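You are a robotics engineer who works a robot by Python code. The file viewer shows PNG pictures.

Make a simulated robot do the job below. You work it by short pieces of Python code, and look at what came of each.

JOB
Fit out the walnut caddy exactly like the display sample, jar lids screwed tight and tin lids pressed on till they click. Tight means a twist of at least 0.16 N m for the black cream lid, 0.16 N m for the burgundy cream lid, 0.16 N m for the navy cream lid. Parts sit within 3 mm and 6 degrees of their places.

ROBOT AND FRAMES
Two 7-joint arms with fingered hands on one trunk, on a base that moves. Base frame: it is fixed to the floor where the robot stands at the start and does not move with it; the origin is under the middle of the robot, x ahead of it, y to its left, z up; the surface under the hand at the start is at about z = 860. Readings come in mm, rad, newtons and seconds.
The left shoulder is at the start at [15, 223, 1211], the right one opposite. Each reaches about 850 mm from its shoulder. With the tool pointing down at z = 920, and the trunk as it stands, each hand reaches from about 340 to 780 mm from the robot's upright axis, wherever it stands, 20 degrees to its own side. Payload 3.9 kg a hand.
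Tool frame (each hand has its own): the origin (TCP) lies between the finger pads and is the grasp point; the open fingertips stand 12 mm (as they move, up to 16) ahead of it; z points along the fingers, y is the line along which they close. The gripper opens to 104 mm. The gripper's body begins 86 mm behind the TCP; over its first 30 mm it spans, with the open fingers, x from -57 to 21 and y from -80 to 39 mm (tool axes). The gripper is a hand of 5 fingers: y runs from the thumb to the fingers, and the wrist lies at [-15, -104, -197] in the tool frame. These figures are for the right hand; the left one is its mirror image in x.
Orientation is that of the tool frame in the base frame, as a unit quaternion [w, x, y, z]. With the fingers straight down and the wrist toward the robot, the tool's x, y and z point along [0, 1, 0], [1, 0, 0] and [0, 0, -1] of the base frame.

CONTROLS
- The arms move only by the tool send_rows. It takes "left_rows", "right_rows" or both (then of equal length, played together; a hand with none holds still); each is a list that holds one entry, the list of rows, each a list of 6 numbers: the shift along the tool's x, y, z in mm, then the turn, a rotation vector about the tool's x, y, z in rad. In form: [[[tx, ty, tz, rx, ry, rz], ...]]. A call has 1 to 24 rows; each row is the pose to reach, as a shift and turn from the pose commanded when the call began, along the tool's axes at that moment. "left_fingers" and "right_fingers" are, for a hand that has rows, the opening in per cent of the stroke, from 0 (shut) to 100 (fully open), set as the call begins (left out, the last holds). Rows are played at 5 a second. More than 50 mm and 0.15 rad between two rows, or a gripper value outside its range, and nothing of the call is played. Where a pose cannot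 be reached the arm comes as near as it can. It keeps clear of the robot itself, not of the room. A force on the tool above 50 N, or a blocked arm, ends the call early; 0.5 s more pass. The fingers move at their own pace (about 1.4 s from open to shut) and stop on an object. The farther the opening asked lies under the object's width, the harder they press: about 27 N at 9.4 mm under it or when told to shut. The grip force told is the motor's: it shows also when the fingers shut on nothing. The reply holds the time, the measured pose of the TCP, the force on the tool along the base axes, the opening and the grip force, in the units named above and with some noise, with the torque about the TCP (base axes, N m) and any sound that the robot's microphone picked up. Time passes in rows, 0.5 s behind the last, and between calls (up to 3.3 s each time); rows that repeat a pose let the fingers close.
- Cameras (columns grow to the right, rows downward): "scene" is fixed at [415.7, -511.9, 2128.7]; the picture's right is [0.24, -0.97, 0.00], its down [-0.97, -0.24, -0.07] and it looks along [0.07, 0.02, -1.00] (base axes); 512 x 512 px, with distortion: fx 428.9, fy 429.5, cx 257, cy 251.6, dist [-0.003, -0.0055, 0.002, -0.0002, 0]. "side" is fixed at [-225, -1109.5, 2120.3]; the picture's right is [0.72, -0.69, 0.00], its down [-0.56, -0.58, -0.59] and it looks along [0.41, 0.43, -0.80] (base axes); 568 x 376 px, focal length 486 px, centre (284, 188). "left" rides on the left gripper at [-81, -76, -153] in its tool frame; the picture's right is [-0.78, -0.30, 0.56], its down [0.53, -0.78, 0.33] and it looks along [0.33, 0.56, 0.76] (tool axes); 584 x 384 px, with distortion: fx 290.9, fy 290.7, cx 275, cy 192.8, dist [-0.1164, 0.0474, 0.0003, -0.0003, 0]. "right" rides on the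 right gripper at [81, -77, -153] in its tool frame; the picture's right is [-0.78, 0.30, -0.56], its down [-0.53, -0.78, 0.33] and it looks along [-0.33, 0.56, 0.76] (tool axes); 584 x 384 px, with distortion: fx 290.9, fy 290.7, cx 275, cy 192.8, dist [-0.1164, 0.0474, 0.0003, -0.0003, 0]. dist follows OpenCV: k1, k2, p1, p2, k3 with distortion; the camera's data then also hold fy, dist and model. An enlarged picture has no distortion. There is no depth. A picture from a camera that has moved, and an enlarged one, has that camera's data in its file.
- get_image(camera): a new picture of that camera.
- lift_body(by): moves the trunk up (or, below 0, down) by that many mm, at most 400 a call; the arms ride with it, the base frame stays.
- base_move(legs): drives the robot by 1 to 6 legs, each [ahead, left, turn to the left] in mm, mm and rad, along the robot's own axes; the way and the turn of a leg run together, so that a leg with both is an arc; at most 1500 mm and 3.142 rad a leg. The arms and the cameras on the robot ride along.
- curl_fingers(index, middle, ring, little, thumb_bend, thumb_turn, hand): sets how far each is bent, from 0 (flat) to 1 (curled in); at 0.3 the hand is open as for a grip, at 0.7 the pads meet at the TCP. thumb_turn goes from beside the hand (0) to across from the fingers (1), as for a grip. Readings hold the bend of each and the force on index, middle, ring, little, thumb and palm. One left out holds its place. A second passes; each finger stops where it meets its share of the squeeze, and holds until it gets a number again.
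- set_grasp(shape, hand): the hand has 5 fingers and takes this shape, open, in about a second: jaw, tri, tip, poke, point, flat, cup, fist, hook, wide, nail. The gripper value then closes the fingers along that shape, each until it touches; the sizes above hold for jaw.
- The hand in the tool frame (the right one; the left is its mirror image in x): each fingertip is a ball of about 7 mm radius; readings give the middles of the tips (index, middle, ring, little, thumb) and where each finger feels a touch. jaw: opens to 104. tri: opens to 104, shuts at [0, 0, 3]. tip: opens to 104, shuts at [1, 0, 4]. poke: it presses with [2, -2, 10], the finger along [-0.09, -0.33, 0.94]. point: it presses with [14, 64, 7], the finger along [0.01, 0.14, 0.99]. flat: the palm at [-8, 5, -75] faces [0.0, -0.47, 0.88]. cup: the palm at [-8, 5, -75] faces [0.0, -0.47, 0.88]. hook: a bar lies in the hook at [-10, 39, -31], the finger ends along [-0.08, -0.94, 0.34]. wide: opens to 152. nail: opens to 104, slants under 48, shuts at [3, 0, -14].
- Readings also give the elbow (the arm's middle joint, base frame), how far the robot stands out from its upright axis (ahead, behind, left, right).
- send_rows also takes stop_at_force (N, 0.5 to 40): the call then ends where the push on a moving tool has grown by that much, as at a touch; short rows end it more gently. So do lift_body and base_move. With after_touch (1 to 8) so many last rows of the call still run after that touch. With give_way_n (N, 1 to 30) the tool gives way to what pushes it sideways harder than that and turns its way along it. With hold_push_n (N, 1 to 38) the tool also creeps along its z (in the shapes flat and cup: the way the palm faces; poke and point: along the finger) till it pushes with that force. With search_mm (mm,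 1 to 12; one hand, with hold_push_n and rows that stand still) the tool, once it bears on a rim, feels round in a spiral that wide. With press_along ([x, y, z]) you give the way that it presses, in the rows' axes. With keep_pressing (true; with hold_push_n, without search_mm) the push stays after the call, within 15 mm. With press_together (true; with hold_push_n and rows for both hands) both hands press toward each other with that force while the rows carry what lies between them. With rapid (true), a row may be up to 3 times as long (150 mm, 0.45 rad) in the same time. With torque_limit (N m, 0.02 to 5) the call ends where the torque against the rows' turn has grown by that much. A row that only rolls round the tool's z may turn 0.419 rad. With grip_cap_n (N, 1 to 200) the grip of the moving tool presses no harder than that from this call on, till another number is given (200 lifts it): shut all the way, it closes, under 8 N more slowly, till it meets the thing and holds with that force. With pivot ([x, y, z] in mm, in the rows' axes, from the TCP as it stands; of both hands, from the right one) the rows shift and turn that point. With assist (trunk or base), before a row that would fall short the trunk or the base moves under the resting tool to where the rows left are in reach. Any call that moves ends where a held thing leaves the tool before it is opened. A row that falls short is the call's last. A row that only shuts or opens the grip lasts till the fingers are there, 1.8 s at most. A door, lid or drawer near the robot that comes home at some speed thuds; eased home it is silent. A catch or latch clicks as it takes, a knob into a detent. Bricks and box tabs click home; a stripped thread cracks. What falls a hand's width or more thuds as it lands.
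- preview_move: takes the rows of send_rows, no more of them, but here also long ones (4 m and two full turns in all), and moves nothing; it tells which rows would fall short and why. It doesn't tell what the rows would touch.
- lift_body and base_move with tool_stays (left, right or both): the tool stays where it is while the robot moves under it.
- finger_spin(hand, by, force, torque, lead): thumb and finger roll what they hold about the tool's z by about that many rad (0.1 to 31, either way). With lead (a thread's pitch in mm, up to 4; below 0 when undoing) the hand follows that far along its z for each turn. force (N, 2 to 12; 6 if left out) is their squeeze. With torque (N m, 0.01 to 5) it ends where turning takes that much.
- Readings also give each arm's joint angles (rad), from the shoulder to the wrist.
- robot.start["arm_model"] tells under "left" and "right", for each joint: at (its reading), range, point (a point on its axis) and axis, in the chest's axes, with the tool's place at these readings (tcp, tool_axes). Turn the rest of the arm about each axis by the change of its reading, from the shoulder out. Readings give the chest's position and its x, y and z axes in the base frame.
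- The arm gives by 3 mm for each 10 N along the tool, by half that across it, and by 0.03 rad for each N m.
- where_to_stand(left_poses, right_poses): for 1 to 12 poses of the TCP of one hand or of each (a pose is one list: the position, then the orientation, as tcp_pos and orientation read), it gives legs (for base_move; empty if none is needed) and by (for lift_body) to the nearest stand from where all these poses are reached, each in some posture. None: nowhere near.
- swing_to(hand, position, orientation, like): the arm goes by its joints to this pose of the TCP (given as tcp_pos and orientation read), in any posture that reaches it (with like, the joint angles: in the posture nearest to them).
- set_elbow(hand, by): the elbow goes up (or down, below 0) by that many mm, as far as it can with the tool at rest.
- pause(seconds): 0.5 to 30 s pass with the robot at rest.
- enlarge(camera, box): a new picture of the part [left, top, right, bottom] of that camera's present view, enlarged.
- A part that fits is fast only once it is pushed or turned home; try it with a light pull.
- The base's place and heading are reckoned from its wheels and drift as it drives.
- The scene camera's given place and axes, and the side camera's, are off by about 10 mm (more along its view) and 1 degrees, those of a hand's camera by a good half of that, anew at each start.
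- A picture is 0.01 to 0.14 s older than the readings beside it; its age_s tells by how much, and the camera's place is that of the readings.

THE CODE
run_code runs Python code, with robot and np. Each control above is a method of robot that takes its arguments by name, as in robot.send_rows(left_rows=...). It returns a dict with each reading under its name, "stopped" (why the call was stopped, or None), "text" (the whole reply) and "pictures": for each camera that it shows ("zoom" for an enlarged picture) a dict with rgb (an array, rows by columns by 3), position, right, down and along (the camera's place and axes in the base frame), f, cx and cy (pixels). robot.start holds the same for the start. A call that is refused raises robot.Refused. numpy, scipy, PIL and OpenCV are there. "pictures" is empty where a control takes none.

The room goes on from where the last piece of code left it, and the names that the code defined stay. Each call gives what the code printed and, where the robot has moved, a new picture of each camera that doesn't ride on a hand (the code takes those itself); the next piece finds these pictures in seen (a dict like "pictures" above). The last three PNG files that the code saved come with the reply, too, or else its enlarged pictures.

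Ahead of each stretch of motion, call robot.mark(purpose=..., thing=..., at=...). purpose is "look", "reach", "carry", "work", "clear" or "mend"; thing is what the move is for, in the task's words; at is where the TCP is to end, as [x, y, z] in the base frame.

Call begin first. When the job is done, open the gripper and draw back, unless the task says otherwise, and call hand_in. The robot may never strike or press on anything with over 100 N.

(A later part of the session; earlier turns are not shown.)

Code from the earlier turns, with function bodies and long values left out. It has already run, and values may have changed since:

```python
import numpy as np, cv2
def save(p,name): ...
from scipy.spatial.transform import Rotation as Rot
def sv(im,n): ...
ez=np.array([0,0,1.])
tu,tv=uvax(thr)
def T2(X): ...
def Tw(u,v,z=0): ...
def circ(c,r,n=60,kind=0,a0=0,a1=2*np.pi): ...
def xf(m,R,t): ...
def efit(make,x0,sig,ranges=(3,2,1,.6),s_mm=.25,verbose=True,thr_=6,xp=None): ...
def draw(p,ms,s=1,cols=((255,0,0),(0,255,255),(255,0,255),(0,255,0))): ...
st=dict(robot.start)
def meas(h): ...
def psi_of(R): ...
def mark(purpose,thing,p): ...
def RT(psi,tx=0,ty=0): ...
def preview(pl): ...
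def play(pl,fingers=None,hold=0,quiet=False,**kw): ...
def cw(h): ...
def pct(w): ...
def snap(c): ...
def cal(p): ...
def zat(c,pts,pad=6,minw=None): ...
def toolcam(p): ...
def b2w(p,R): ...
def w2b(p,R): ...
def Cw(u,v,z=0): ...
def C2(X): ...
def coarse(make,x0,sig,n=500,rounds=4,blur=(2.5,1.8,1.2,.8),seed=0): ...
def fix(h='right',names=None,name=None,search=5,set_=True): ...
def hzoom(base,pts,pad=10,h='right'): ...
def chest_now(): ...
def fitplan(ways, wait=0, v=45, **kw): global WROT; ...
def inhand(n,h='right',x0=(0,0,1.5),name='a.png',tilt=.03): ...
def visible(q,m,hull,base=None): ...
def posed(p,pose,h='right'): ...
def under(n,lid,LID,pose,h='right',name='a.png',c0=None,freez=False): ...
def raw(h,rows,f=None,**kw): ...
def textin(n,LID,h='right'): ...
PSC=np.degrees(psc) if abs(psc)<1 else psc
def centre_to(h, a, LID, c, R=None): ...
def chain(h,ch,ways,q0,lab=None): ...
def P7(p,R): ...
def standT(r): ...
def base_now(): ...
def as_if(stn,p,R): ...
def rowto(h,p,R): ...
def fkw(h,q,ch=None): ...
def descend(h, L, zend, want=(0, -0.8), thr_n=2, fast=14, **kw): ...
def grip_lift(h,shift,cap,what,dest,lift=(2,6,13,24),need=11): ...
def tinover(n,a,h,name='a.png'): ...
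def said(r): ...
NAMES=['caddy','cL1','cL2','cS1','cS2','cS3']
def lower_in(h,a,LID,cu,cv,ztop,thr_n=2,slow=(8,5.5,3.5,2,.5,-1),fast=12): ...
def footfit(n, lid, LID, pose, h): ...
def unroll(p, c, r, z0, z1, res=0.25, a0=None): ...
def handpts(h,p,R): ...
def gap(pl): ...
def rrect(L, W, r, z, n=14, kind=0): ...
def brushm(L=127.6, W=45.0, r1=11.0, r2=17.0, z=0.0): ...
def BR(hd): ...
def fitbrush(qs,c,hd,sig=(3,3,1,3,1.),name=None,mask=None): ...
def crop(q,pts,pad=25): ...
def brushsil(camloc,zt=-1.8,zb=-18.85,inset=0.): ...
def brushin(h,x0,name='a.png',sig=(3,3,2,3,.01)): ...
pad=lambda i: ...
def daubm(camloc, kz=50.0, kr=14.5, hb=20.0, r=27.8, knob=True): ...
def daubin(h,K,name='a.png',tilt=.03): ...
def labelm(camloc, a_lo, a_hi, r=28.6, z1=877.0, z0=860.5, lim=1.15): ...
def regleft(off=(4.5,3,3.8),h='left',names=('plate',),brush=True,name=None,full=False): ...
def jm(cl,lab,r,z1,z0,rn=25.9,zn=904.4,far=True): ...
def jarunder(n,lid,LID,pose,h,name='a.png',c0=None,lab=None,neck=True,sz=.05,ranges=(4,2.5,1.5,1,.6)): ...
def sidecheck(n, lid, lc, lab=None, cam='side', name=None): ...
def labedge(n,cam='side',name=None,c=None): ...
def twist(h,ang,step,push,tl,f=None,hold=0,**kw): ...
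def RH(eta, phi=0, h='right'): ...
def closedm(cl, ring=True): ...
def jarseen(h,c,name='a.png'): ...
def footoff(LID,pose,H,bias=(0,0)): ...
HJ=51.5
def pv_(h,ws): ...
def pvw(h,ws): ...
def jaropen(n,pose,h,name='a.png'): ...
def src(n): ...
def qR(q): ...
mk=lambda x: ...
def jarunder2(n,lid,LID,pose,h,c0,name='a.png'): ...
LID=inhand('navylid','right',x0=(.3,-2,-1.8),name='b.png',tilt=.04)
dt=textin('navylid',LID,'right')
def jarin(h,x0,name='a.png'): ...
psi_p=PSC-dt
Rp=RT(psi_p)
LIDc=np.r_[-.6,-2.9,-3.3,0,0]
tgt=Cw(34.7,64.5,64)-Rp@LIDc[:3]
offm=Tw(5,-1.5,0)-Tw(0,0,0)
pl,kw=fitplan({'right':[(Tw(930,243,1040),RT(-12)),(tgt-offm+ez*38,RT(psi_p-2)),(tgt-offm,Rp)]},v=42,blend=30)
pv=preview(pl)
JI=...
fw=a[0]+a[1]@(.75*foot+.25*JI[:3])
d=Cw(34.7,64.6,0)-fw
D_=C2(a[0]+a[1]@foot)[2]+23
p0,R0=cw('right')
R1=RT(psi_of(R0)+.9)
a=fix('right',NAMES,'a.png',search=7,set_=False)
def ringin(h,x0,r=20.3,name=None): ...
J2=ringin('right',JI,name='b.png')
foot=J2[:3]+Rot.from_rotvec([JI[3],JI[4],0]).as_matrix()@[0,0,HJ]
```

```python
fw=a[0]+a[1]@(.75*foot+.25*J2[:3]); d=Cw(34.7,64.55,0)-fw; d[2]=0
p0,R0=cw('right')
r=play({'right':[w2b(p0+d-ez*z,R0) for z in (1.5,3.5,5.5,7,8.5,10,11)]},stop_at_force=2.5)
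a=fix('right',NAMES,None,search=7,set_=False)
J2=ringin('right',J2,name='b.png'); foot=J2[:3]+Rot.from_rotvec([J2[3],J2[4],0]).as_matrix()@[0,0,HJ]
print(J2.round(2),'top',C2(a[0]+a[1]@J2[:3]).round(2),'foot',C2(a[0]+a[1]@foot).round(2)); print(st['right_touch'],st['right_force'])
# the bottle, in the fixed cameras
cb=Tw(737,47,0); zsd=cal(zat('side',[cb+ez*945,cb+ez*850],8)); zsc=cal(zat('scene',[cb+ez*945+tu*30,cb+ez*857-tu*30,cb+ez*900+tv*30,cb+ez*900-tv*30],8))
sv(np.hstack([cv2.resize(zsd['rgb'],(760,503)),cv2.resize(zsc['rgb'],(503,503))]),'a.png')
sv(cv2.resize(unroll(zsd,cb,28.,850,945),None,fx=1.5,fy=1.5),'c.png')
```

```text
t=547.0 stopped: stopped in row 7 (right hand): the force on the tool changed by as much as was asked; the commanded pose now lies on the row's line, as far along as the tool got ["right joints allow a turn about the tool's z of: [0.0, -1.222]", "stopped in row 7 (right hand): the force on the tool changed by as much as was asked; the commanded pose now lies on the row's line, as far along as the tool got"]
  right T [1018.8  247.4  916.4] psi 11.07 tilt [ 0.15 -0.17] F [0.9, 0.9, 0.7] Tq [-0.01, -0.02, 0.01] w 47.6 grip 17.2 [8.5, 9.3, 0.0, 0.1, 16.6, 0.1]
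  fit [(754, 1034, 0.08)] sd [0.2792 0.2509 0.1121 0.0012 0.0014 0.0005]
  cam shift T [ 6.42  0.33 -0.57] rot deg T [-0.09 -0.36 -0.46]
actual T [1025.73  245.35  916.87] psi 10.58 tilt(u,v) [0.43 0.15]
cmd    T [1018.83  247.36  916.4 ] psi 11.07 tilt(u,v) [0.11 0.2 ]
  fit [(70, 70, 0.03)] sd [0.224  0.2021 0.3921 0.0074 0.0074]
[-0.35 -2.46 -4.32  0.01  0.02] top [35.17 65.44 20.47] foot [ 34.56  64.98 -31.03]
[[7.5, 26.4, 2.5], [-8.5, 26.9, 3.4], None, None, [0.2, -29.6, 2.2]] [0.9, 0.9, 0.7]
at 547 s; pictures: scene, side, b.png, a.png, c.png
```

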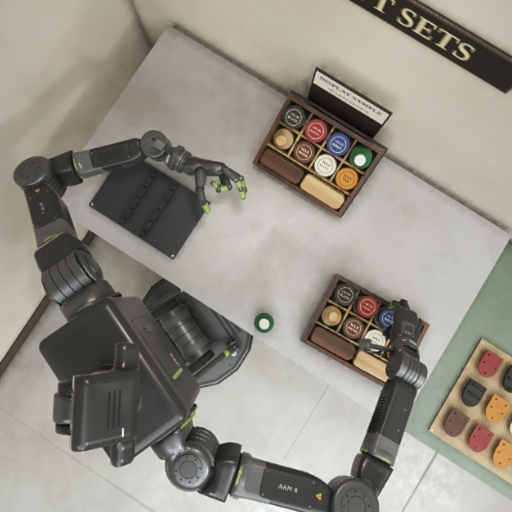

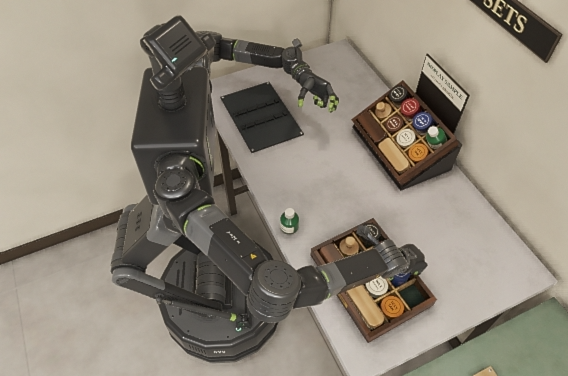

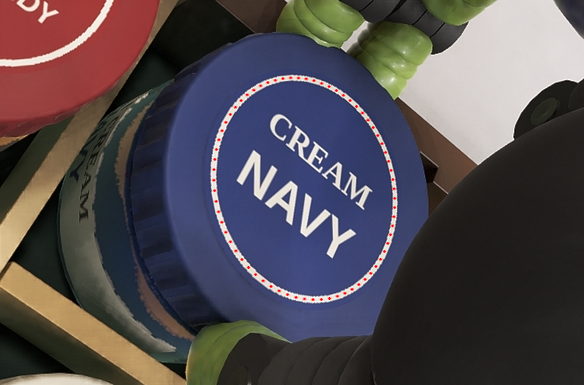

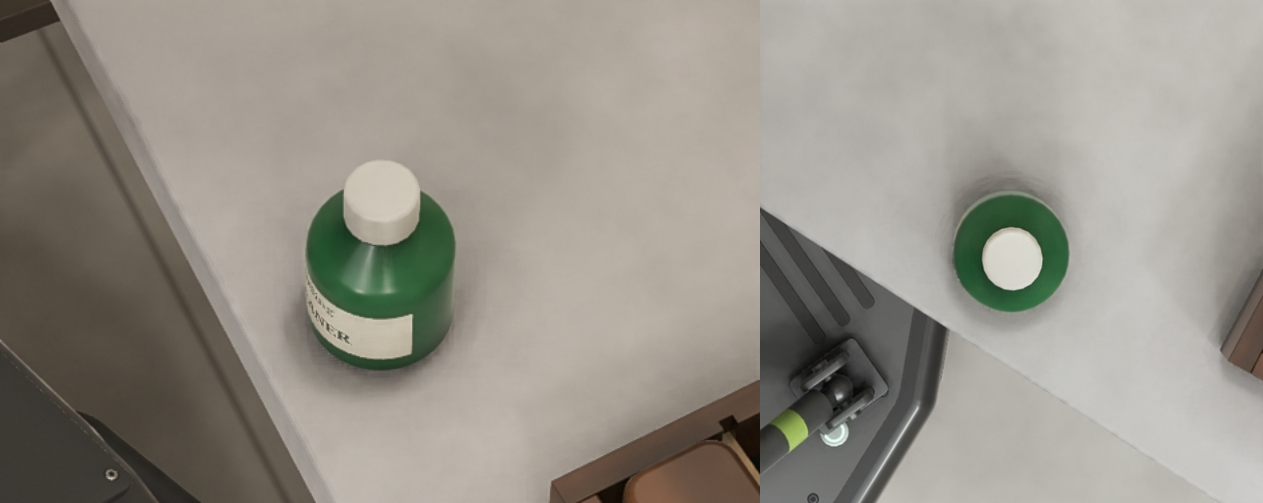

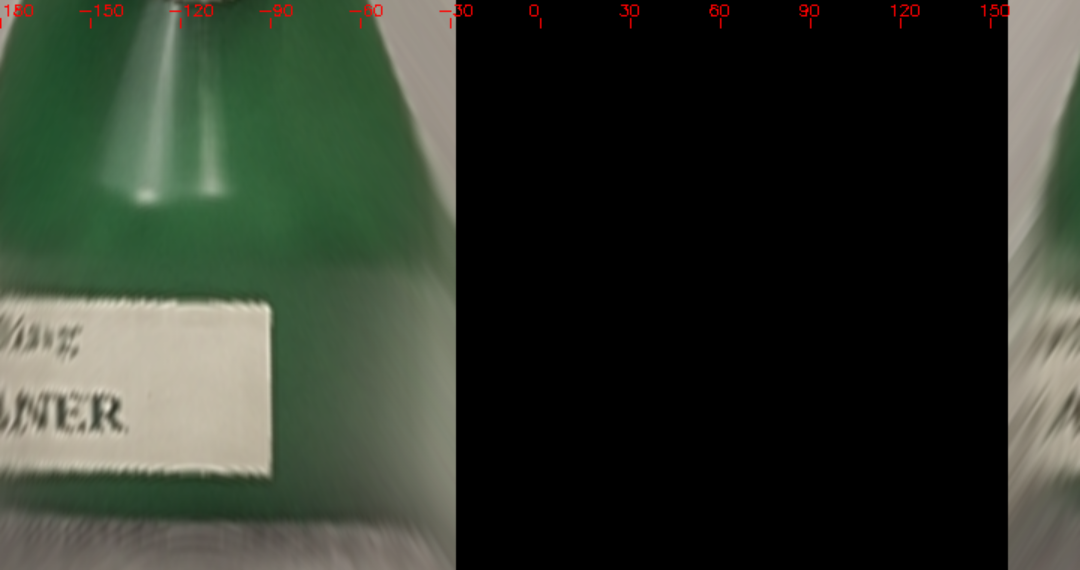

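```python
def botm(cl,P):
    rc,zt,hc,rb,zs=P; a0=np.arctan2(cl[1],cl[0]); rr=np.hypot(*cl[:2]); out=[circ([0,0,zt-.6],rc,40,0,a0+1.75,a0+2*np.pi-1.75)]
    if rr>300:
        out.append(circ([0,0,zt-hc],rc,24,0,a0-1.3,a0+1.3)); out.append(circ([0,0,857.5],rb-.3,30,0,a0-1.2,a0+1.2))
        out+=[np.array([[rb*np.cos(t),rb*np.sin(t),zz,0,0,1,0] for zz in np.linspace(862,zs-3,14)]) for t in (a0+s*np.arccos(rb/rr) for s in (1,-1))]
        out+=[np.array([[rc*np.cos(t),rc*np.sin(t),zz,0,0,1,0] for zz in np.linspace(zt-hc+2,zt-2,6)]) for t in (a0+s*np.arccos(rc/rr) for s in (1,-1))]
    return np.vstack(out)
def mkb(x):
    c=np.r_[x[:2],0]; P=np.r_[x[2:6],908.]
    return [(zsd,xf(botm(zsd['position']-c,P),np.eye(3),c)),(zsc,xf(np.vstack([circ([0,0,P[1]-.8],P[0],50,0),circ([0,0,908.],P[3],60,0,)]),np.eye(3),c))]
x=efit(mkb,np.r_[cb[:2],13.5,940,15,27.5],(3,3,1,2,2,1),ranges=(3,2,1.2,.8,.6)); print(T2(np.r_[x[:2],0]).round(2),x[2:].round(2)); BOT=x.copy()
sv(np.hstack([cv2.resize(draw(w,[m],1),s_) for (w,m),s_ in zip(mkb(x),((760,503),(503,503)))]),'a.png')
z=robot.enlarge(camera='side',box=[400,105,495,168])['pictures']['zoom']['rgb']
z2=robot.enlarge(camera='scene',box=[315,115,400,200])['pictures']['zoom']['rgb']
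sv(np.hstack([cv2.resize(z,(760,503)),cv2.resize(z2,(503,503))]),'b.png')
save(snap('left'),'c.png')
```

```text
fit [(116, 134, 0.18), (104, 110, 0.11)] sd [0.0736 0.0683 0.0935 0.2684 0.5096 0.0608]
[737.4   46.88   0.  ] [ 14.31 938.76  14.23  27.65]
at 547 s; pictures: a.png, b.png, c.png
```

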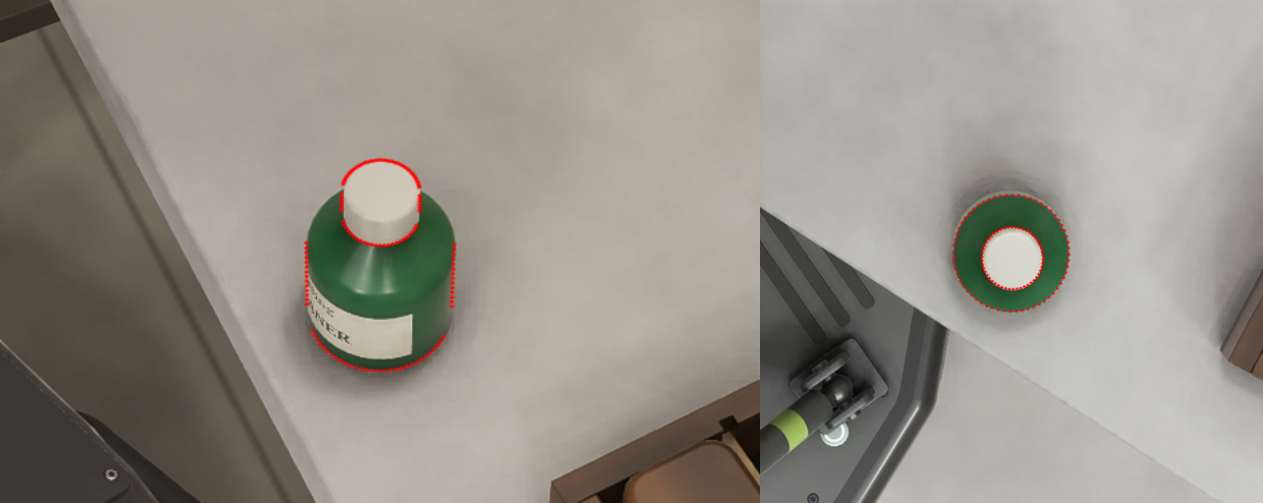

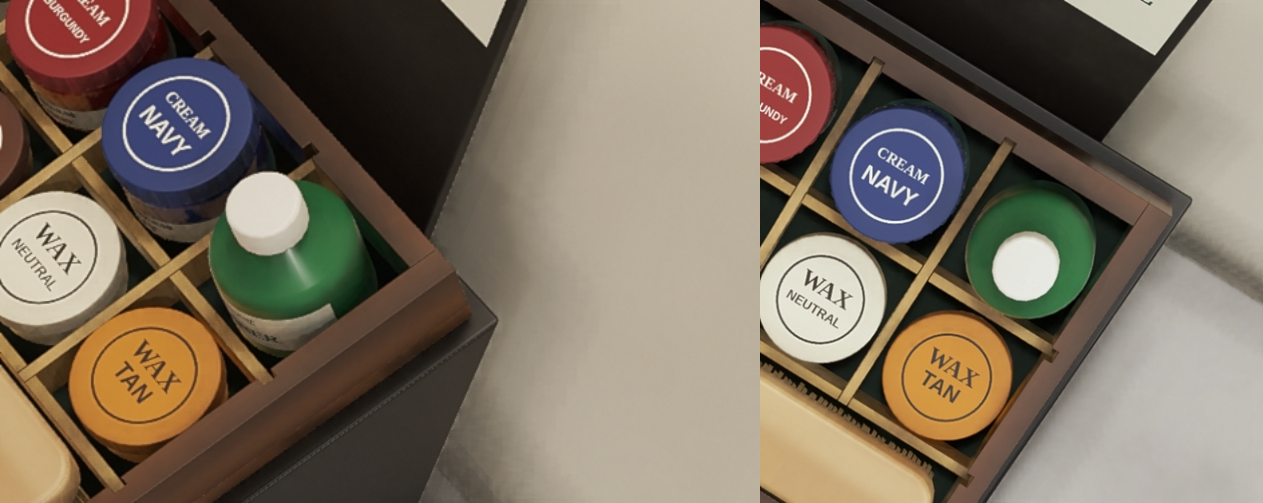

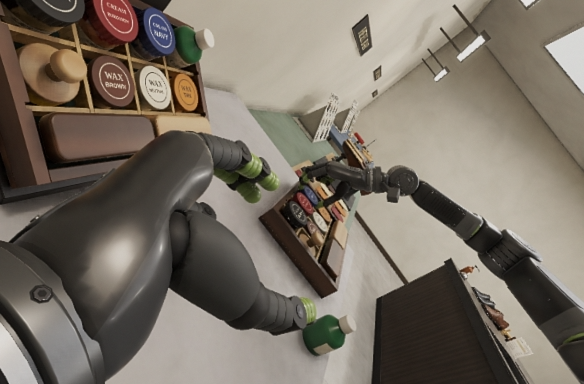

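```python
ch=chest_now(); jr=st['right_joint angles']; cb=np.r_[BOT[:2],0]
for ps in (0,10,20,30):
    print('psi',ps)
    chain('right',ch,[cw('right'),(cw('right')[0]+ez*70,cw('right')[1]),(cb+ez*975,RT(ps)),(cb+ez*935,RT(ps)),(cb+ez*1030,RT(ps)),(Cw(104.2,64.5,125),RT(ps+8)),(Cw(104.2,64.5,47),RT(ps+8))],jr)
    print(pvw('right',[(cw('right')[0]+ez*70,cw('right')[1]),(cb+ez*975,RT(ps)),(cb+ez*935,RT(ps)),(cb+ez*1030,RT(ps)),(Cw(104.2,64.5,125),RT(ps+8)),(Cw(104.2,64.5,47),RT(ps+8))]))
# label of the loose bottle from the left hand's camera too
ql=posed(snap('left'),b2w(*meas('left')),'left'); zl=hzoom(ql,[cb+ez*zz+e for zz in (857,940) for e in (tu*35,-tu*35,tv*35,-tv*35)],6,'left')
sv(zl['rgb'],'a.png')
```

```text
psi 0
0 [ 1.54  0.96 -1.79  1.41  1.7  -0.66 -0.19] err 0.0 margin 0.77 elbow [1055. -146. 1192.]
1 [ 1.66  0.99 -1.75  1.45  1.72 -0.81 -0.15] err 0.0 margin 0.79 elbow [1058. -154. 1216.]
2 [ 1.53  0.92 -1.7   2.51  0.75 -1.43  1.46] err 116.9 margin 0.00 elbow [1051. -133. 1190.]
3 [ 1.34  0.91 -1.72  2.51  0.55 -1.43  1.43] err 106.6 margin 0.00 elbow [1047. -137. 1149.]
4 [ 1.7   0.92 -1.55  2.51  1.05 -1.45  1.43] err 118.1 margin 0.00 elbow [1051. -135. 1230.]
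5 [ 1.58  0.97 -1.51  1.19  1.76 -1.01 -0.36] err 62.2 margin 0.00 elbow [1057. -150. 1207.]
6 [ 1.44  0.96 -1.52  1.17  1.77 -0.86 -0.41] err 0.0 margin 1.04 elbow [1055. -148. 1177.]
6 rows: right hand would fall short: row 2, 3, 4, 5 (row 2: joint 4 at its end (1 is at the shoulder); short by 67.0 mm and 0.052 rad; another posture of the arm reaches the last pose; with assist the robot looks for a place from which th
psi 10
0 [ 1.54  0.96 -1.79  1.41  1.7  -0.66 -0.19] err 0.0 margin 0.77 elbow [1055. -146. 1192.]
1 [ 1.66  0.99 -1.75  1.45  1.72 -0.81 -0.15] err 0.0 margin 0.79 elbow [1058. -154. 1216.]
2 [ 1.49  1.   -1.65  2.51  0.8  -1.28  1.22] err 103.7 margin 0.00 elbow [1058. -159. 1186.]
3 [ 1.28  0.99 -1.64  2.51  0.61 -1.27  1.19] err 93.2 margin 0.00 elbow [1054. -164. 1145.]
4 [ 1.59  1.   -1.45  2.51  1.09 -1.35  1.17] err 104.5 margin 0.00 elbow [1059. -158. 1209.]
5 [ 1.52  0.93 -1.38  1.08  1.83 -1.12 -0.62] err 41.8 margin 0.00 elbow [1052. -137. 1195.]
6 [ 1.37  0.92 -1.39  1.06  1.85 -0.98 -0.69] err 0.0 margin 0.96 elbow [1050. -137. 1164.]
6 rows: right hand would fall short: row 2, 3, 4, 5 (row 2: joint 4 at its end (1 is at the shoulder); short by 56.0 mm and 0.0 rad; another posture of the arm reaches the last pose; with assist the robot looks for a place from which the 
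psi 20
0 [ 1.54  0.96 -1.79  1.41  1.7  -0.66 -0.19] err 0.0 margin 0.77 elbow [1055. -146. 1192.]
1 [ 1.66  0.99 -1.75  1.45  1.72 -0.81 -0.15] err 0.0 margin 0.79 elbow [1058. -154. 1216.]
2 [ 1.47  1.06 -1.63  2.51  0.89 -1.13  0.97] err 78.6 margin 0.00 elbow [1063. -178. 1185.]
3 [ 1.26  1.05 -1.6   2.51  0.71 -1.13  0.94] err 68.4 margin 0.00 elbow [1059. -183. 1147.]
4 [ 1.53  1.05 -1.39  2.51  1.17 -1.24  0.92] err 79.7 margin 0.00 elbow [1063. -175. 1199.]
5 [ 1.5   0.87 -1.31  0.95  1.89 -1.24 -0.86] err 12.8 margin 0.00 elbow [1046. -119. 1191.]
6 [ 1.35  0.86 -1.31  0.93  1.91 -1.12 -0.94] err 0.0 margin 0.83 elbow [1042. -119. 1157.]
6 rows: right hand would fall short: row 2, 3, 4 (row 2: joint 4 at its end (1 is at the shoulder); short by 43.0 mm and 0.017 rad; another posture of the arm reaches the last pose; with assist the robot looks for a place from which the r
psi 30
0 [ 1.54  0.96 -1.79  1.41  1.7  -0.66 -0.19] err 0.0 margin 0.77 elbow [1055. -146. 1192.]
1 [ 1.66  0.99 -1.75  1.45  1.72 -0.81 -0.15] err 0.0 margin 0.79 elbow [1058. -154. 1216.]
2 [ 1.53  1.09 -1.67  2.51  1.01 -0.99  0.72] err 45.0 margin 0.00 elbow [1065. -188. 1194.]
3 [ 1.29  1.08 -1.6   2.51  0.85 -0.99  0.7 ] err 35.1 margin 0.00 elbow [1062. -192. 1155.]
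4 [ 1.53  1.09 -1.39  2.51  1.28 -1.13  0.66] err 46.5 margin 0.00 elbow [1065. -187. 1199.]
5 [ 1.52  0.8  -1.32  0.79  1.96 -1.37 -1.09] err 0.0 margin 0.03 elbow [1036.  -96. 1194.]
6 [ 1.37  0.78 -1.3   0.76  1.98 -1.25 -1.19] err 0.0 margin 0.70 elbow [1032.  -96. 1158.]
6 rows: right hand would fall short: row 2, 3, 4 (row 2: joint 4 at its end (1 is at the shoulder); short by 25.0 mm and 0.017 rad; another posture of the arm reaches the last pose; with assist the robot looks for a place from which the r
at 547 s; pictures: scene, side, a.png
```

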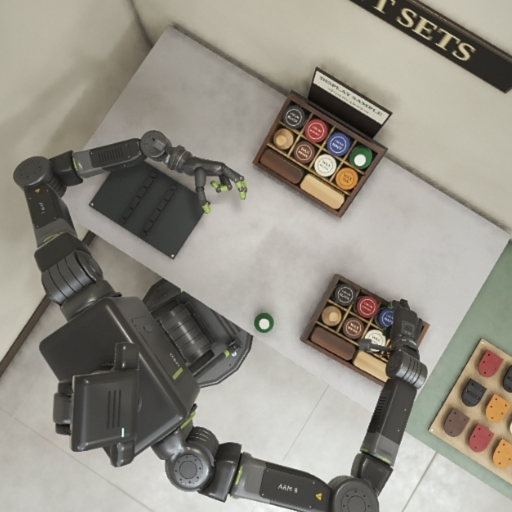

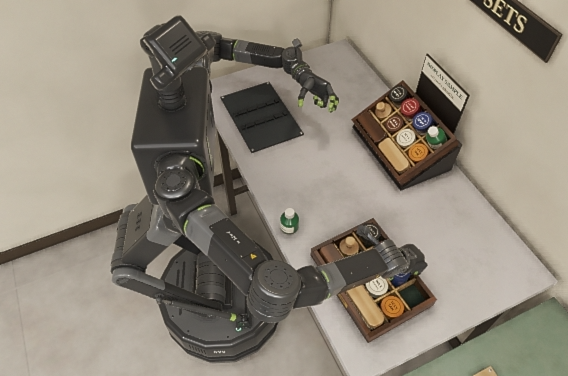

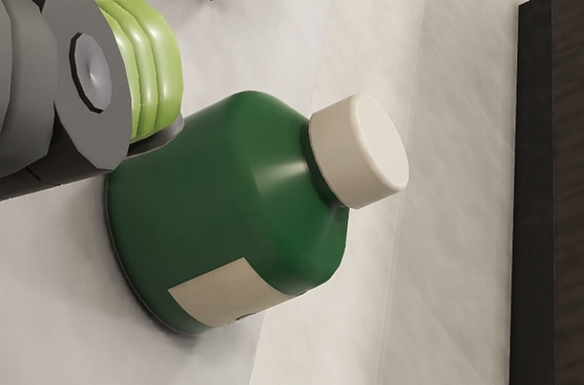

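```python
c=np.r_[cb[:2],0]-(Tw(3.5,0,0)-Tw(0,0,0))
def mkl(x):
    cl=zl['position']-x; a0=np.arctan2(cl[1],cl[0]); rr=np.hypot(*cl[:2])
    m=np.vstack([circ([0,0,938.3],14.,30,0,a0+1.75,a0+2*np.pi-1.75),circ([0,0,924.6],14.,24,0,a0-1.3,a0+1.3),circ([0,0,857.5],27.3,30,0,a0-.6,a0+1.2)]+[np.array([[14*np.cos(t),14*np.sin(t),zz,0,0,1,0] for zz in np.linspace(926,937,8)]) for t in (a0+s*np.arccos(14/rr) for s in (1,-1))])
    return [(zl,xf(m,np.eye(3),x))]
x=coarse(mkl,c,[4,4,3.]); x=efit(mkl,x,(3,3,3),ranges=(2,1,.6)); print(T2(x))
sv(draw(zl,[mkl(x)[0][1]],1),'a.png'); sv(cv2.resize(unroll(zl,x,27.6,850+x[2],910+x[2]),None,fx=1.8,fy=1.8),'b.png')
for ps in (40,45,50):
    for dl in (4,12):
        print(ps,dl,pvw('right',[(cw('right')[0]+ez*70,cw('right')[1]),(cb+ez*985+tu*40+tv*40,RT(ps)),(cb+ez*965,RT(ps)),(cb+ez*935,RT(ps)),(cb+ez*965,RT(ps)),(Tw(800,130,1010),RT(ps)),(Cw(104.2,64.5,112),RT(ps+dl)),(Cw(104.2,64.5,47),RT(ps+dl))])[:170])
print(st['trunk travel left (down, up)'],T2(ch[0]))
```

```text
fit [(64, 100, 0.07)] sd [0.7147 0.6703 0.5646]
[7.31328944e+02 5.22985205e+01 1.76985931e-01]
40 4 8 rows: every row is in reach
40 12 8 rows: every row is in reach
45 4 8 rows: every row is in reach
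45 12 8 rows: every row is in reach
50 4 8 rows: every row is in reach
50 12 8 rows: right hand would fall short: row 7, 8 (row 7: the arm is stretched; short by 7.0 mm and 0.0 rad; the last pose is in reach with the trunk moved by -50.0 mm; with 
[-325.0, 67.0] [ 522.16344921 -195.17211042 1205.1       ]
at 547 s; pictures: scene, side, a.png, b.png
```

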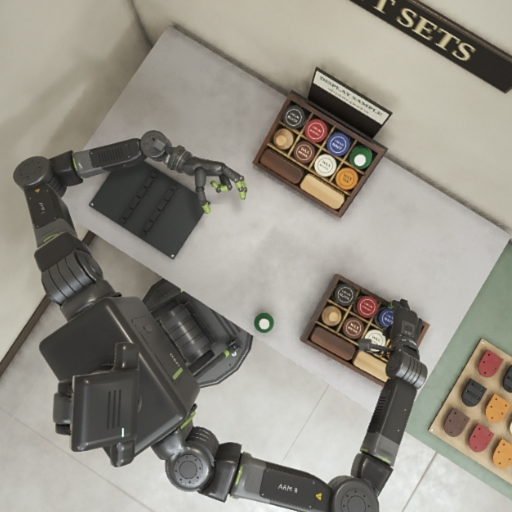

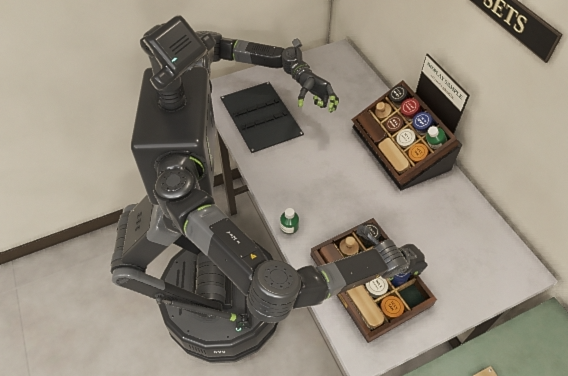

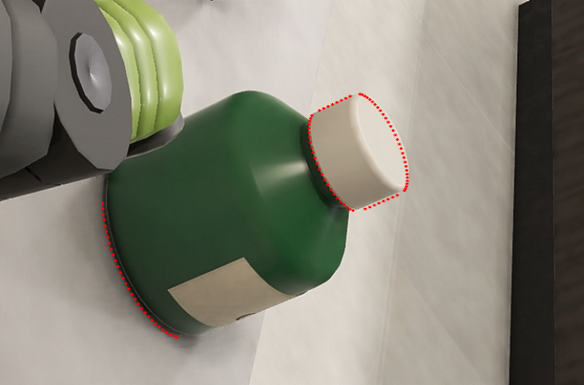

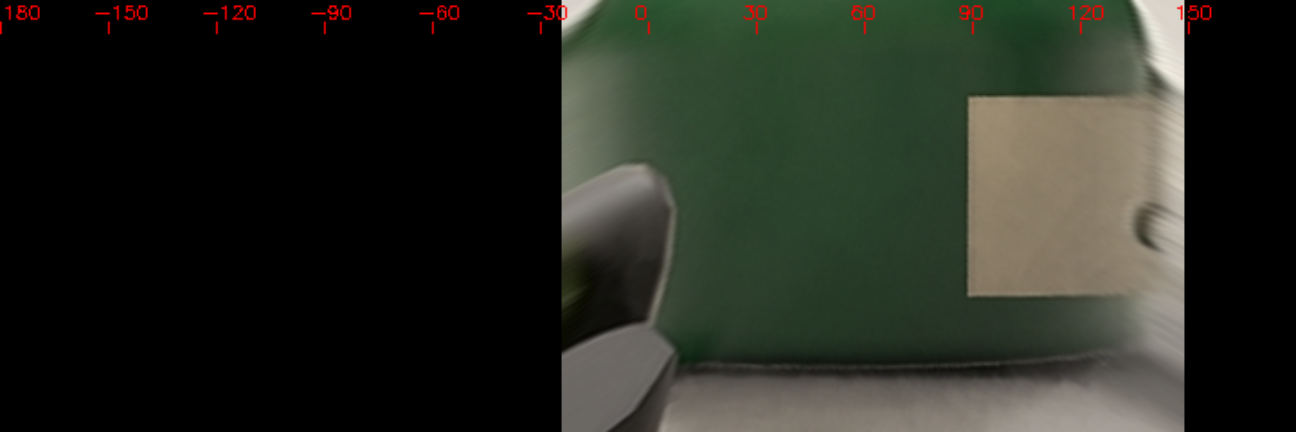

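```python
p0,R0=cw('right'); mark('clear','navy cream jar',p0+ez*48)
r=play({'right':[w2b(p0+ez*z,R0) for z in (0,0,6,22,48)]},{'right':pct(64)})
a=fix('right',NAMES,None,search=7,set_=False)
def ringat(h,a,c,r=20.3,name=None,sz=.5):
    q=posed(snap(h),a,h); z=hzoom(q,[c+np.array([i,j,0]) for i in (-24,24) for j in (-24,24)],4,h); m0=circ([0,0,0],r,70,1)
    m0=m0[visible(q,xf(m0,np.eye(3),c),None)]
    P=lambda x:xf(m0,Rot.from_rotvec([x[3],x[4],0]).as_matrix(),x[:3])
    x=efit(lambda x:[(z,P(x))],np.r_[c,0,0],(3,3,sz,.03,.03),ranges=(3,2,1,.6),verbose=False)
    print(C2(x[:3]).round(2),'tilt',np.degrees(x[3:]).round(1)); return draw(z,[P(x)],1)
ims=[ringat('right',a,Cw(u_,64.7,20.2)) for u_ in (-104.3,-34.7,34.7)]
sv(np.hstack([cv2.resize(i_,(438,288)) for i_ in ims]),'a.png'); save(snap('right'),'b.png')
```

```text
t=549.5 stopped: None ["right joints allow a turn about the tool's z of: [2.967, -1.396]"]
  right T [1020.7  245.7  965.1] psi 11.07 tilt [ 0.06 -0.25] F [0.4, -0.2, -1.0] Tq [0.02, -0.01, 0.03] w 64.3 grip 0.1 [0.0, 0.1, 0.1, 0.0, 0.0, 0.0]
  fit [(884, 1202, 0.1)] sd [0.3494 0.3234 0.1632 0.0013 0.0015 0.0006]
  cam shift T [ 7.23 -1.78  1.08] rot deg T [-0.06 -0.25 -0.5 ]
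actual T [1026.23  244.39  965.34] psi 10.55 tilt(u,v) [0.39 0.2 ]
cmd    T [1018.83  247.36  964.4 ] psi 11.07 tilt(u,v) [0.11 0.2 ]
[-103.9    64.47   20.25] tilt [ 0.1 -0.1]
[-34.22  65.03  20.24] tilt [-0.  -0.1]
[35.37 64.95 20.25] tilt [-0. -0.]
at 550 s; pictures: scene, side, a.png, b.png
```

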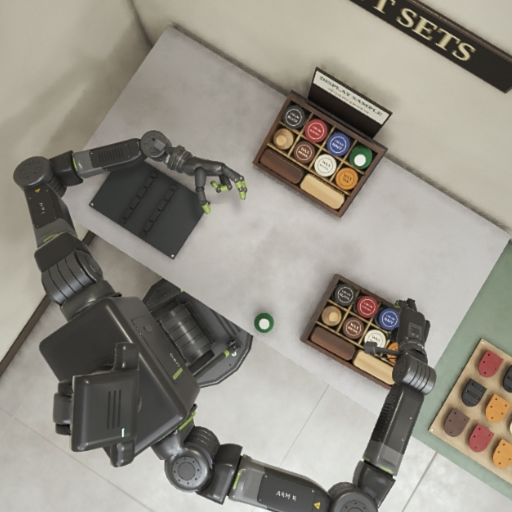

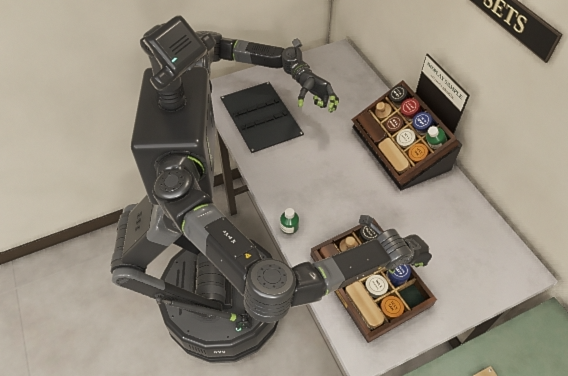

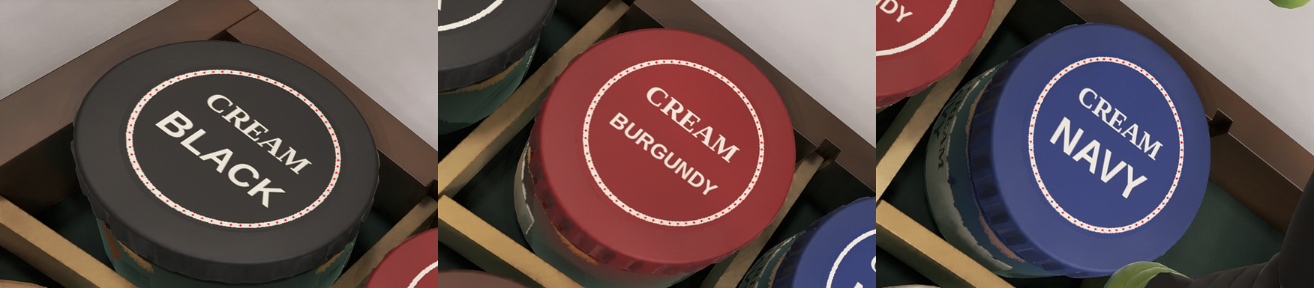

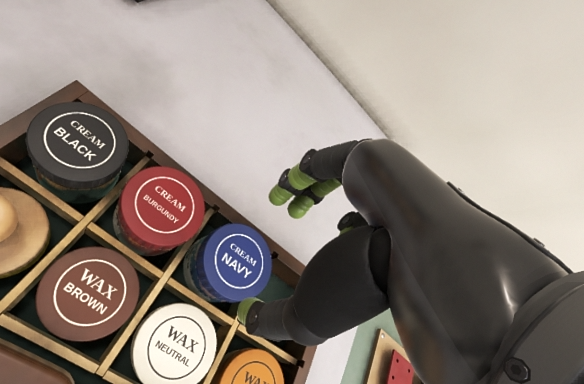

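```python
hov=cb+ez*967-tu*2.5
mark('reach','cleaner bottle',cb+ez*935)
pl,kw=fitplan({'right':[(Tw(900,165,995),RT(30)),(cb+ez*990+tu*30+tv*25,RT(45)),(hov,RT(46))]},v=45,blend=30); print(len(pl['right']),kw)
pv=preview(pl)
def botin(h,x0,name='a.png',tilt=.003,wide=True):
    q=toolcam(snap(h)); c=np.array(x0[:3],float); z=hzoom(q,[c+np.array([i*s,j*s,zz]) for i in (-1,1) for j in (-1,1) for zz,s in ((0,15),(30,28),(82,28))],4,h)
    Rf=np.diag([1.,-1,-1]); cl=Rf.T@(q['position']-c); a0=np.arctan2(cl[1],cl[0]); rr=np.hypot(*cl[:2])
    m=np.vstack([circ([0,0,-.5],14.,30,0,a0+1.75,a0+2*np.pi-1.75),circ([0,0,-14.2],14.,24,0,a0-1.3,a0+1.3),circ([0,0,-75.2],27.7,30,0,a0-1.,a0+1.2),circ([0,0,-46.],27.7,30,0,a0-1.,a0+1.2)]+[np.array([[14*np.cos(t),14*np.sin(t),zz,0,0,1,0] for zz in np.linspace(-13,-2,8)]) for t in (a0+s*np.arccos(14/rr) for s in (1,-1))])
    P=lambda x:xf(m,Rot.from_rotvec([x[3],x[4],0]).as_matrix()@Rf,x[:3])
    x=np.r_[c,x0[3:5]] if len(x0)>3 else np.r_[c,0,0]
    if wide: x=coarse(lambda x:[(z,P(x))],x,[3,3,2,.001,.001])
    x=efit(lambda x:[(z,P(x))],x,(3,3,2.,tilt,tilt),ranges=(2,1.5,1,.7,.6))
    if name: sv(cv2.resize(draw(z,[P(x)],1),None,fx=1.6,fy=1.6),name)
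    foot=x[:3]+Rot.from_rotvec([x[3],x[4],0]).as_matrix()@[0,0,82.]
    print('top',x[:3].round(2),'tilt',np.degrees(x[3:]).round(2),'foot',foot.round(2)); return x,foot
if 'every row' in pv['text']:
    r=play(pl,{'right':pct(44)},**kw)
    pose=b2w(*meas('right')); x0=pose[1].T@(cb+ez*938.8-tu*2.5-pose[0]); print(x0)
    B,foot=botin('right',x0); save(snap('right'),'b.png')
```

```text
11 {}
preview 11 rows: every row is in reach
right fingertips at the last pose, as now bent (base frame): [[363.0, -529.0, 969.0], [372.0, -545.0, 969.0], [338.0, -580.0, 1027.0], [342.0, -590.0, 1034.0], [297.0, -573.0, 969.0]]
t=552.2 stopped: None ["right joints allow a turn about the tool's z of: [0.0, -3.665]"]
  right T [733.6  46.8 969.4] psi 46.11 tilt [0.12 0.2 ] F [0.4, 0.9, 0.7] Tq [-0.03, 0.01, 0.01] w 43.6 grip 0.0 [0.1, 0.0, 0.0, 0.0, 0.0, 0.0]
[-1.01937648 -1.03539871 30.59458247]
  fit [(115, 130, 0.12)] sd [0.2418 0.2285 0.5968 0.0025 0.0025]
top [-1.83 -1.64 28.79] tilt [-0.04 -0.06] foot [ -1.91  -1.59 110.79]
at 552 s; pictures: scene, side, a.png, b.png
```

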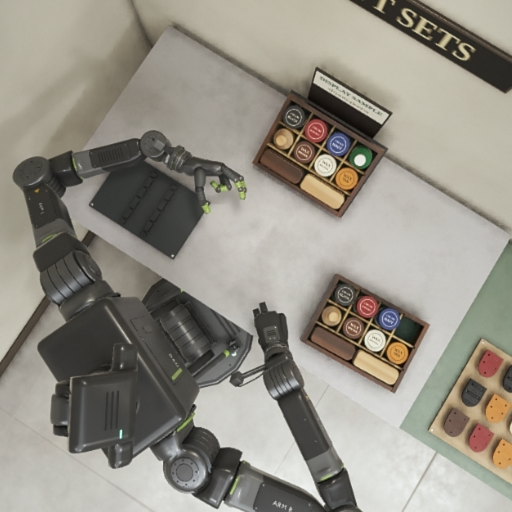

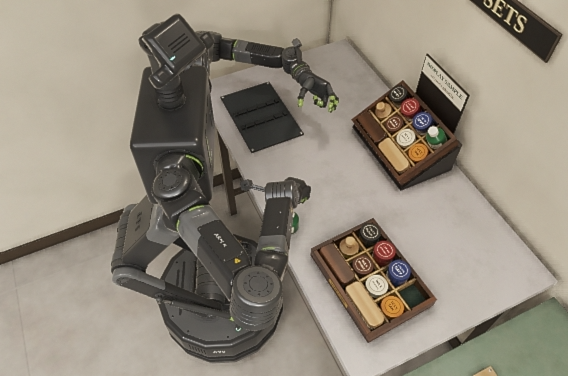

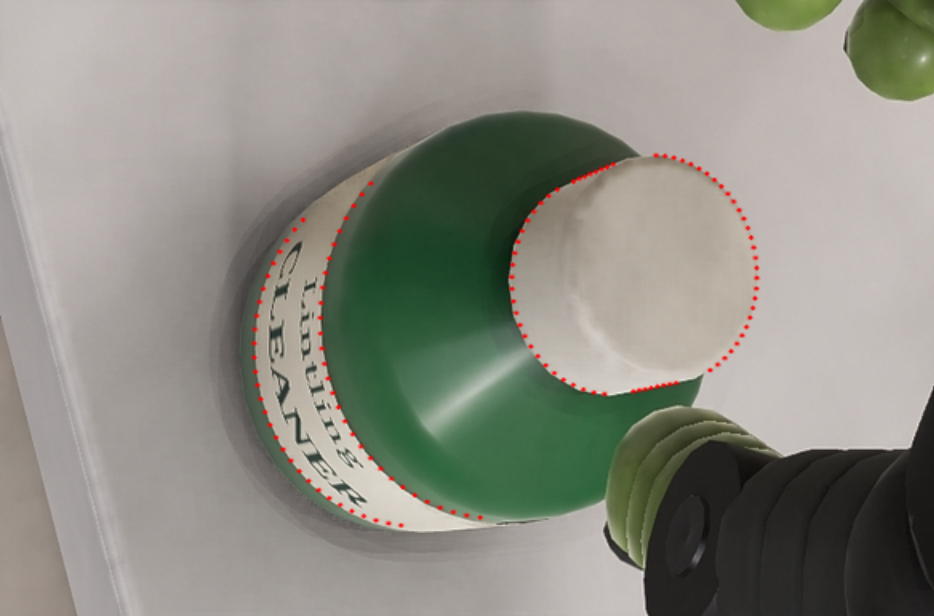

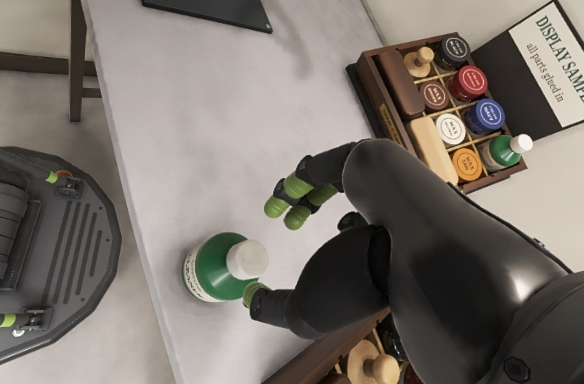

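```python
print(st['right_fingertips'])
Lb=np.r_[B[0]-.25,B[1]+.3,29.5]
r=descend('right',Lb,-3.5,want=(.4,-1.3),thr_n=2)
B,foot=botin('right',(.4,-1.3,-3.5),wide=False); print(st['right_fingertips']); save(snap('right'),'b.png')
```

```text
[[9.3, 28.5, 3.5], [-8.9, 29.3, 3.8], [-25.6, -7.4, -55.1], [-36.4, -7.7, -62.2], [-0.2, -30.8, 3.4]]
t=555.1 stopped: None ["right joints allow a turn about the tool's z of: [0.175, -3.665]"]
  right T [736.9  46.2 935.1] psi 46.26 tilt [0.02 0.26] F [0.7, 0.1, -0.2] Tq [-0.02, 0.0, 0.03] w 43.6 grip 0.1 [0.0, 0.1, 0.1, 0.1, 0.0, 0.0]
  fit [(122, 130, 0.1)] sd [0.2297 0.2187 0.4413 0.0026 0.0026]
top [ 0.9  -0.08 -5.12] tilt [-0.02 -0.02] foot [ 8.700e-01 -5.000e-02  7.688e+01]
[[9.3, 28.5, 3.5], [-8.9, 29.3, 3.8], [-25.6, -7.4, -55.1], [-36.4, -7.7, -62.2], [-0.2, -30.8, 3.4]]
at 555 s; pictures: scene, side, a.png, b.png
```

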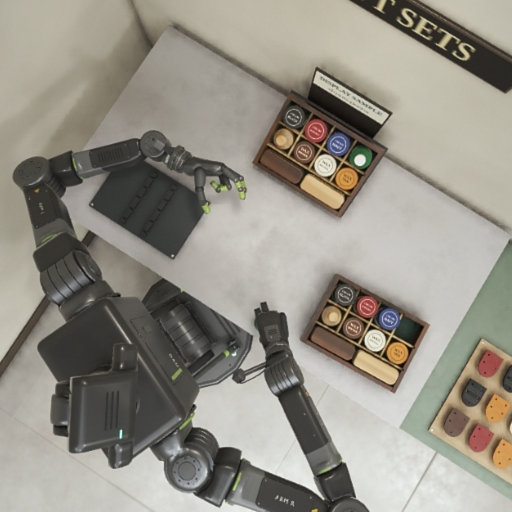

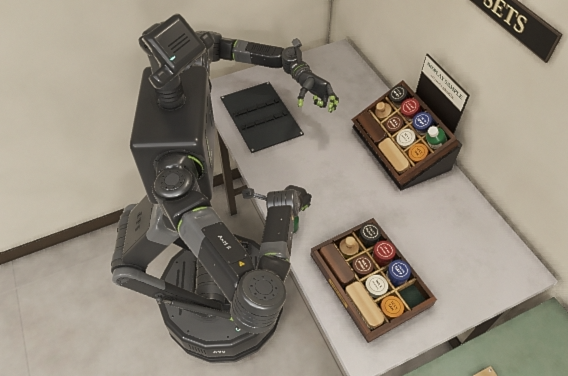

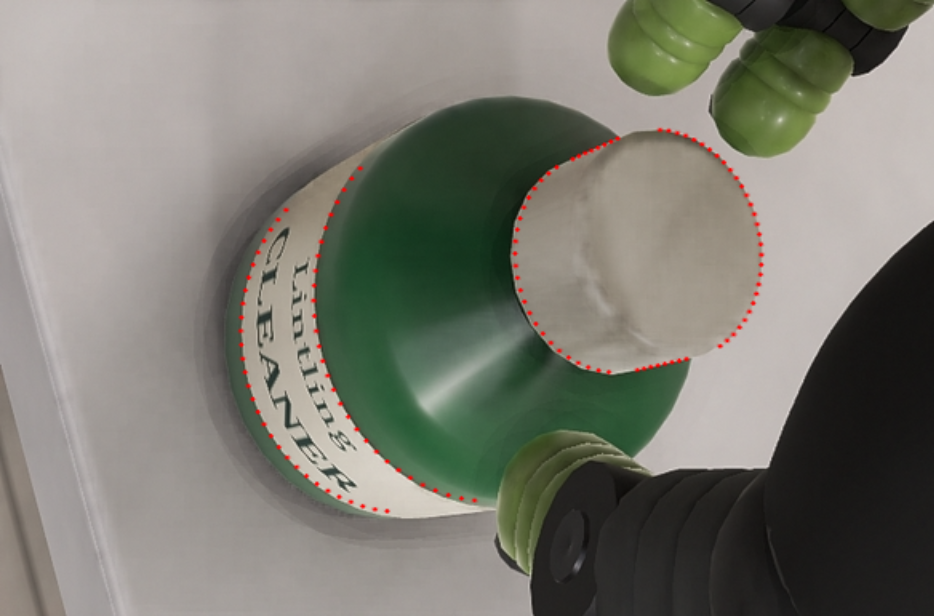

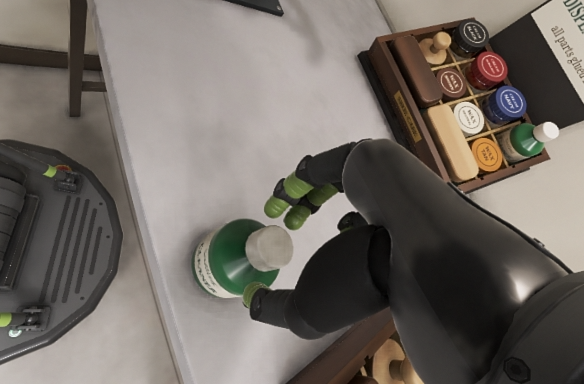

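```python
ok=grip_lift('right',(.3,1.1,-1.),15,'cleaner bottle',Cw(104.2,64.5,47),lift=(2,6,14,28),need=10); print(ok)
B,foot=botin('right',(.6,-1.2,-4.),wide=False,tilt=.05); print(st['right_force']); save(snap('right'),'b.png')
```

```text
t=556.6 stopped: None ["right joints allow a turn about the tool's z of: [0.175, -3.665]"]
  right T [737.   47.1 935.5] psi 46.11 tilt [0.02 0.26] F [1.2, -0.4, -0.4] Tq [0.01, -0.02, -0.03] w 20.8 grip 11.0 [5.3, 3.4, 0.1, 0.0, 8.7, 0.0]
[[6.9, 10.5, 3.6], [-6.0, 11.5, 2.6], None, None, [0.2, -14.1, 3.1]]
False
  fit [(120, 130, 0.11)] sd [0.3505 0.3383 0.6145 0.0049 0.0049]
top [ 1.21 -3.24 -5.13] tilt [-0.36 -0.56] foot [ 0.4  -2.72 76.87]
[1.2, -0.4, -0.4]
at 557 s; pictures: scene, side, a.png, b.png
```

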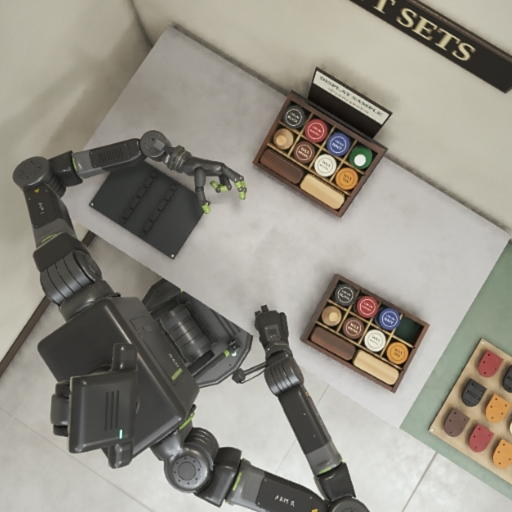

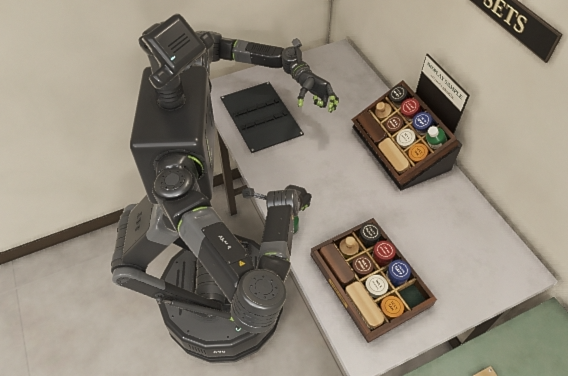

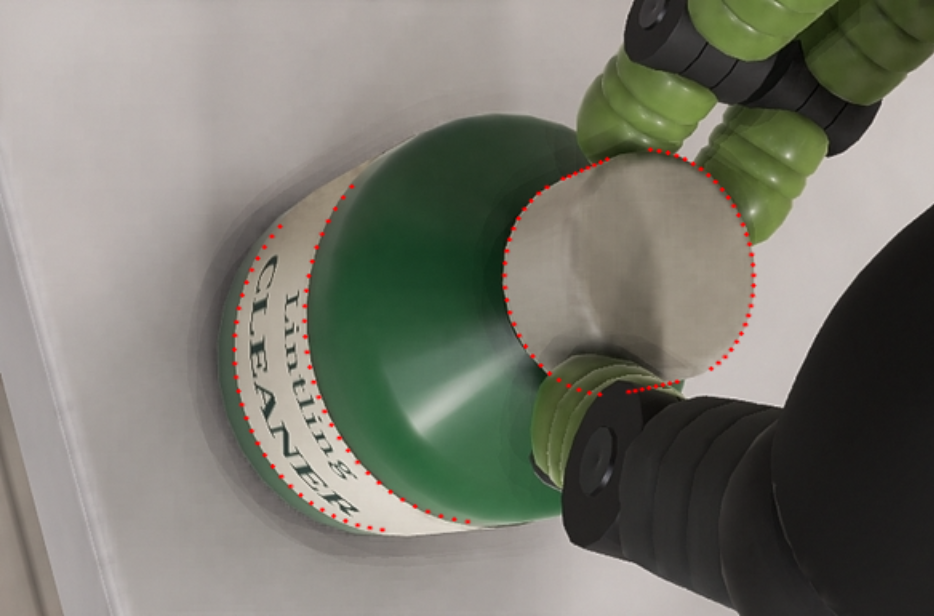

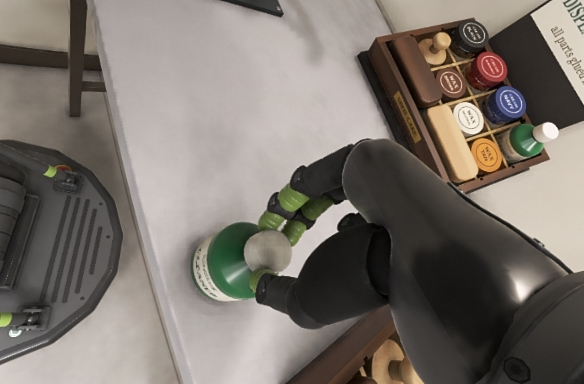

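```python
p0,R0=cw('right'); mark('carry','cleaner bottle',Cw(104.2,64.5,47))
r=play({'right':[w2b(p0+ez*z,R0) for z in (0.5,2,6,14,28)]}); print(st['right_touch'])
B,foot=botin('right',B,wide=False,tilt=.05); print(st['right_force']); save(snap('right'),'b.png')
```

```text
t=558.2 stopped: None ["right joints allow a turn about the tool's z of: [0.0, -3.665]"]
  right T [736.7  49.5 964.8] psi 46.26 tilt [0.18 0.29] F [-0.3, -1.1, -1.7] Tq [0.03, -0.04, -0.01] w 18.3 grip 14.9 [8.1, 5.7, 0.0, 0.0, 14.3, 0.0]
[[7.8, 11.1, 4.6], [-6.7, 11.2, 3.9], None, None, [-0.1, -14.3, 3.6]]
  fit [(116, 130, 0.1)] sd [0.3429 0.3468 0.6423 0.0046 0.0049]
top [ 2.01 -2.86 -5.49] tilt [ 0.3  -1.18] foot [ 0.32 -3.29 76.49]
[-0.3, -1.1, -1.7]
at 558 s; pictures: scene, side, a.png, b.png
```

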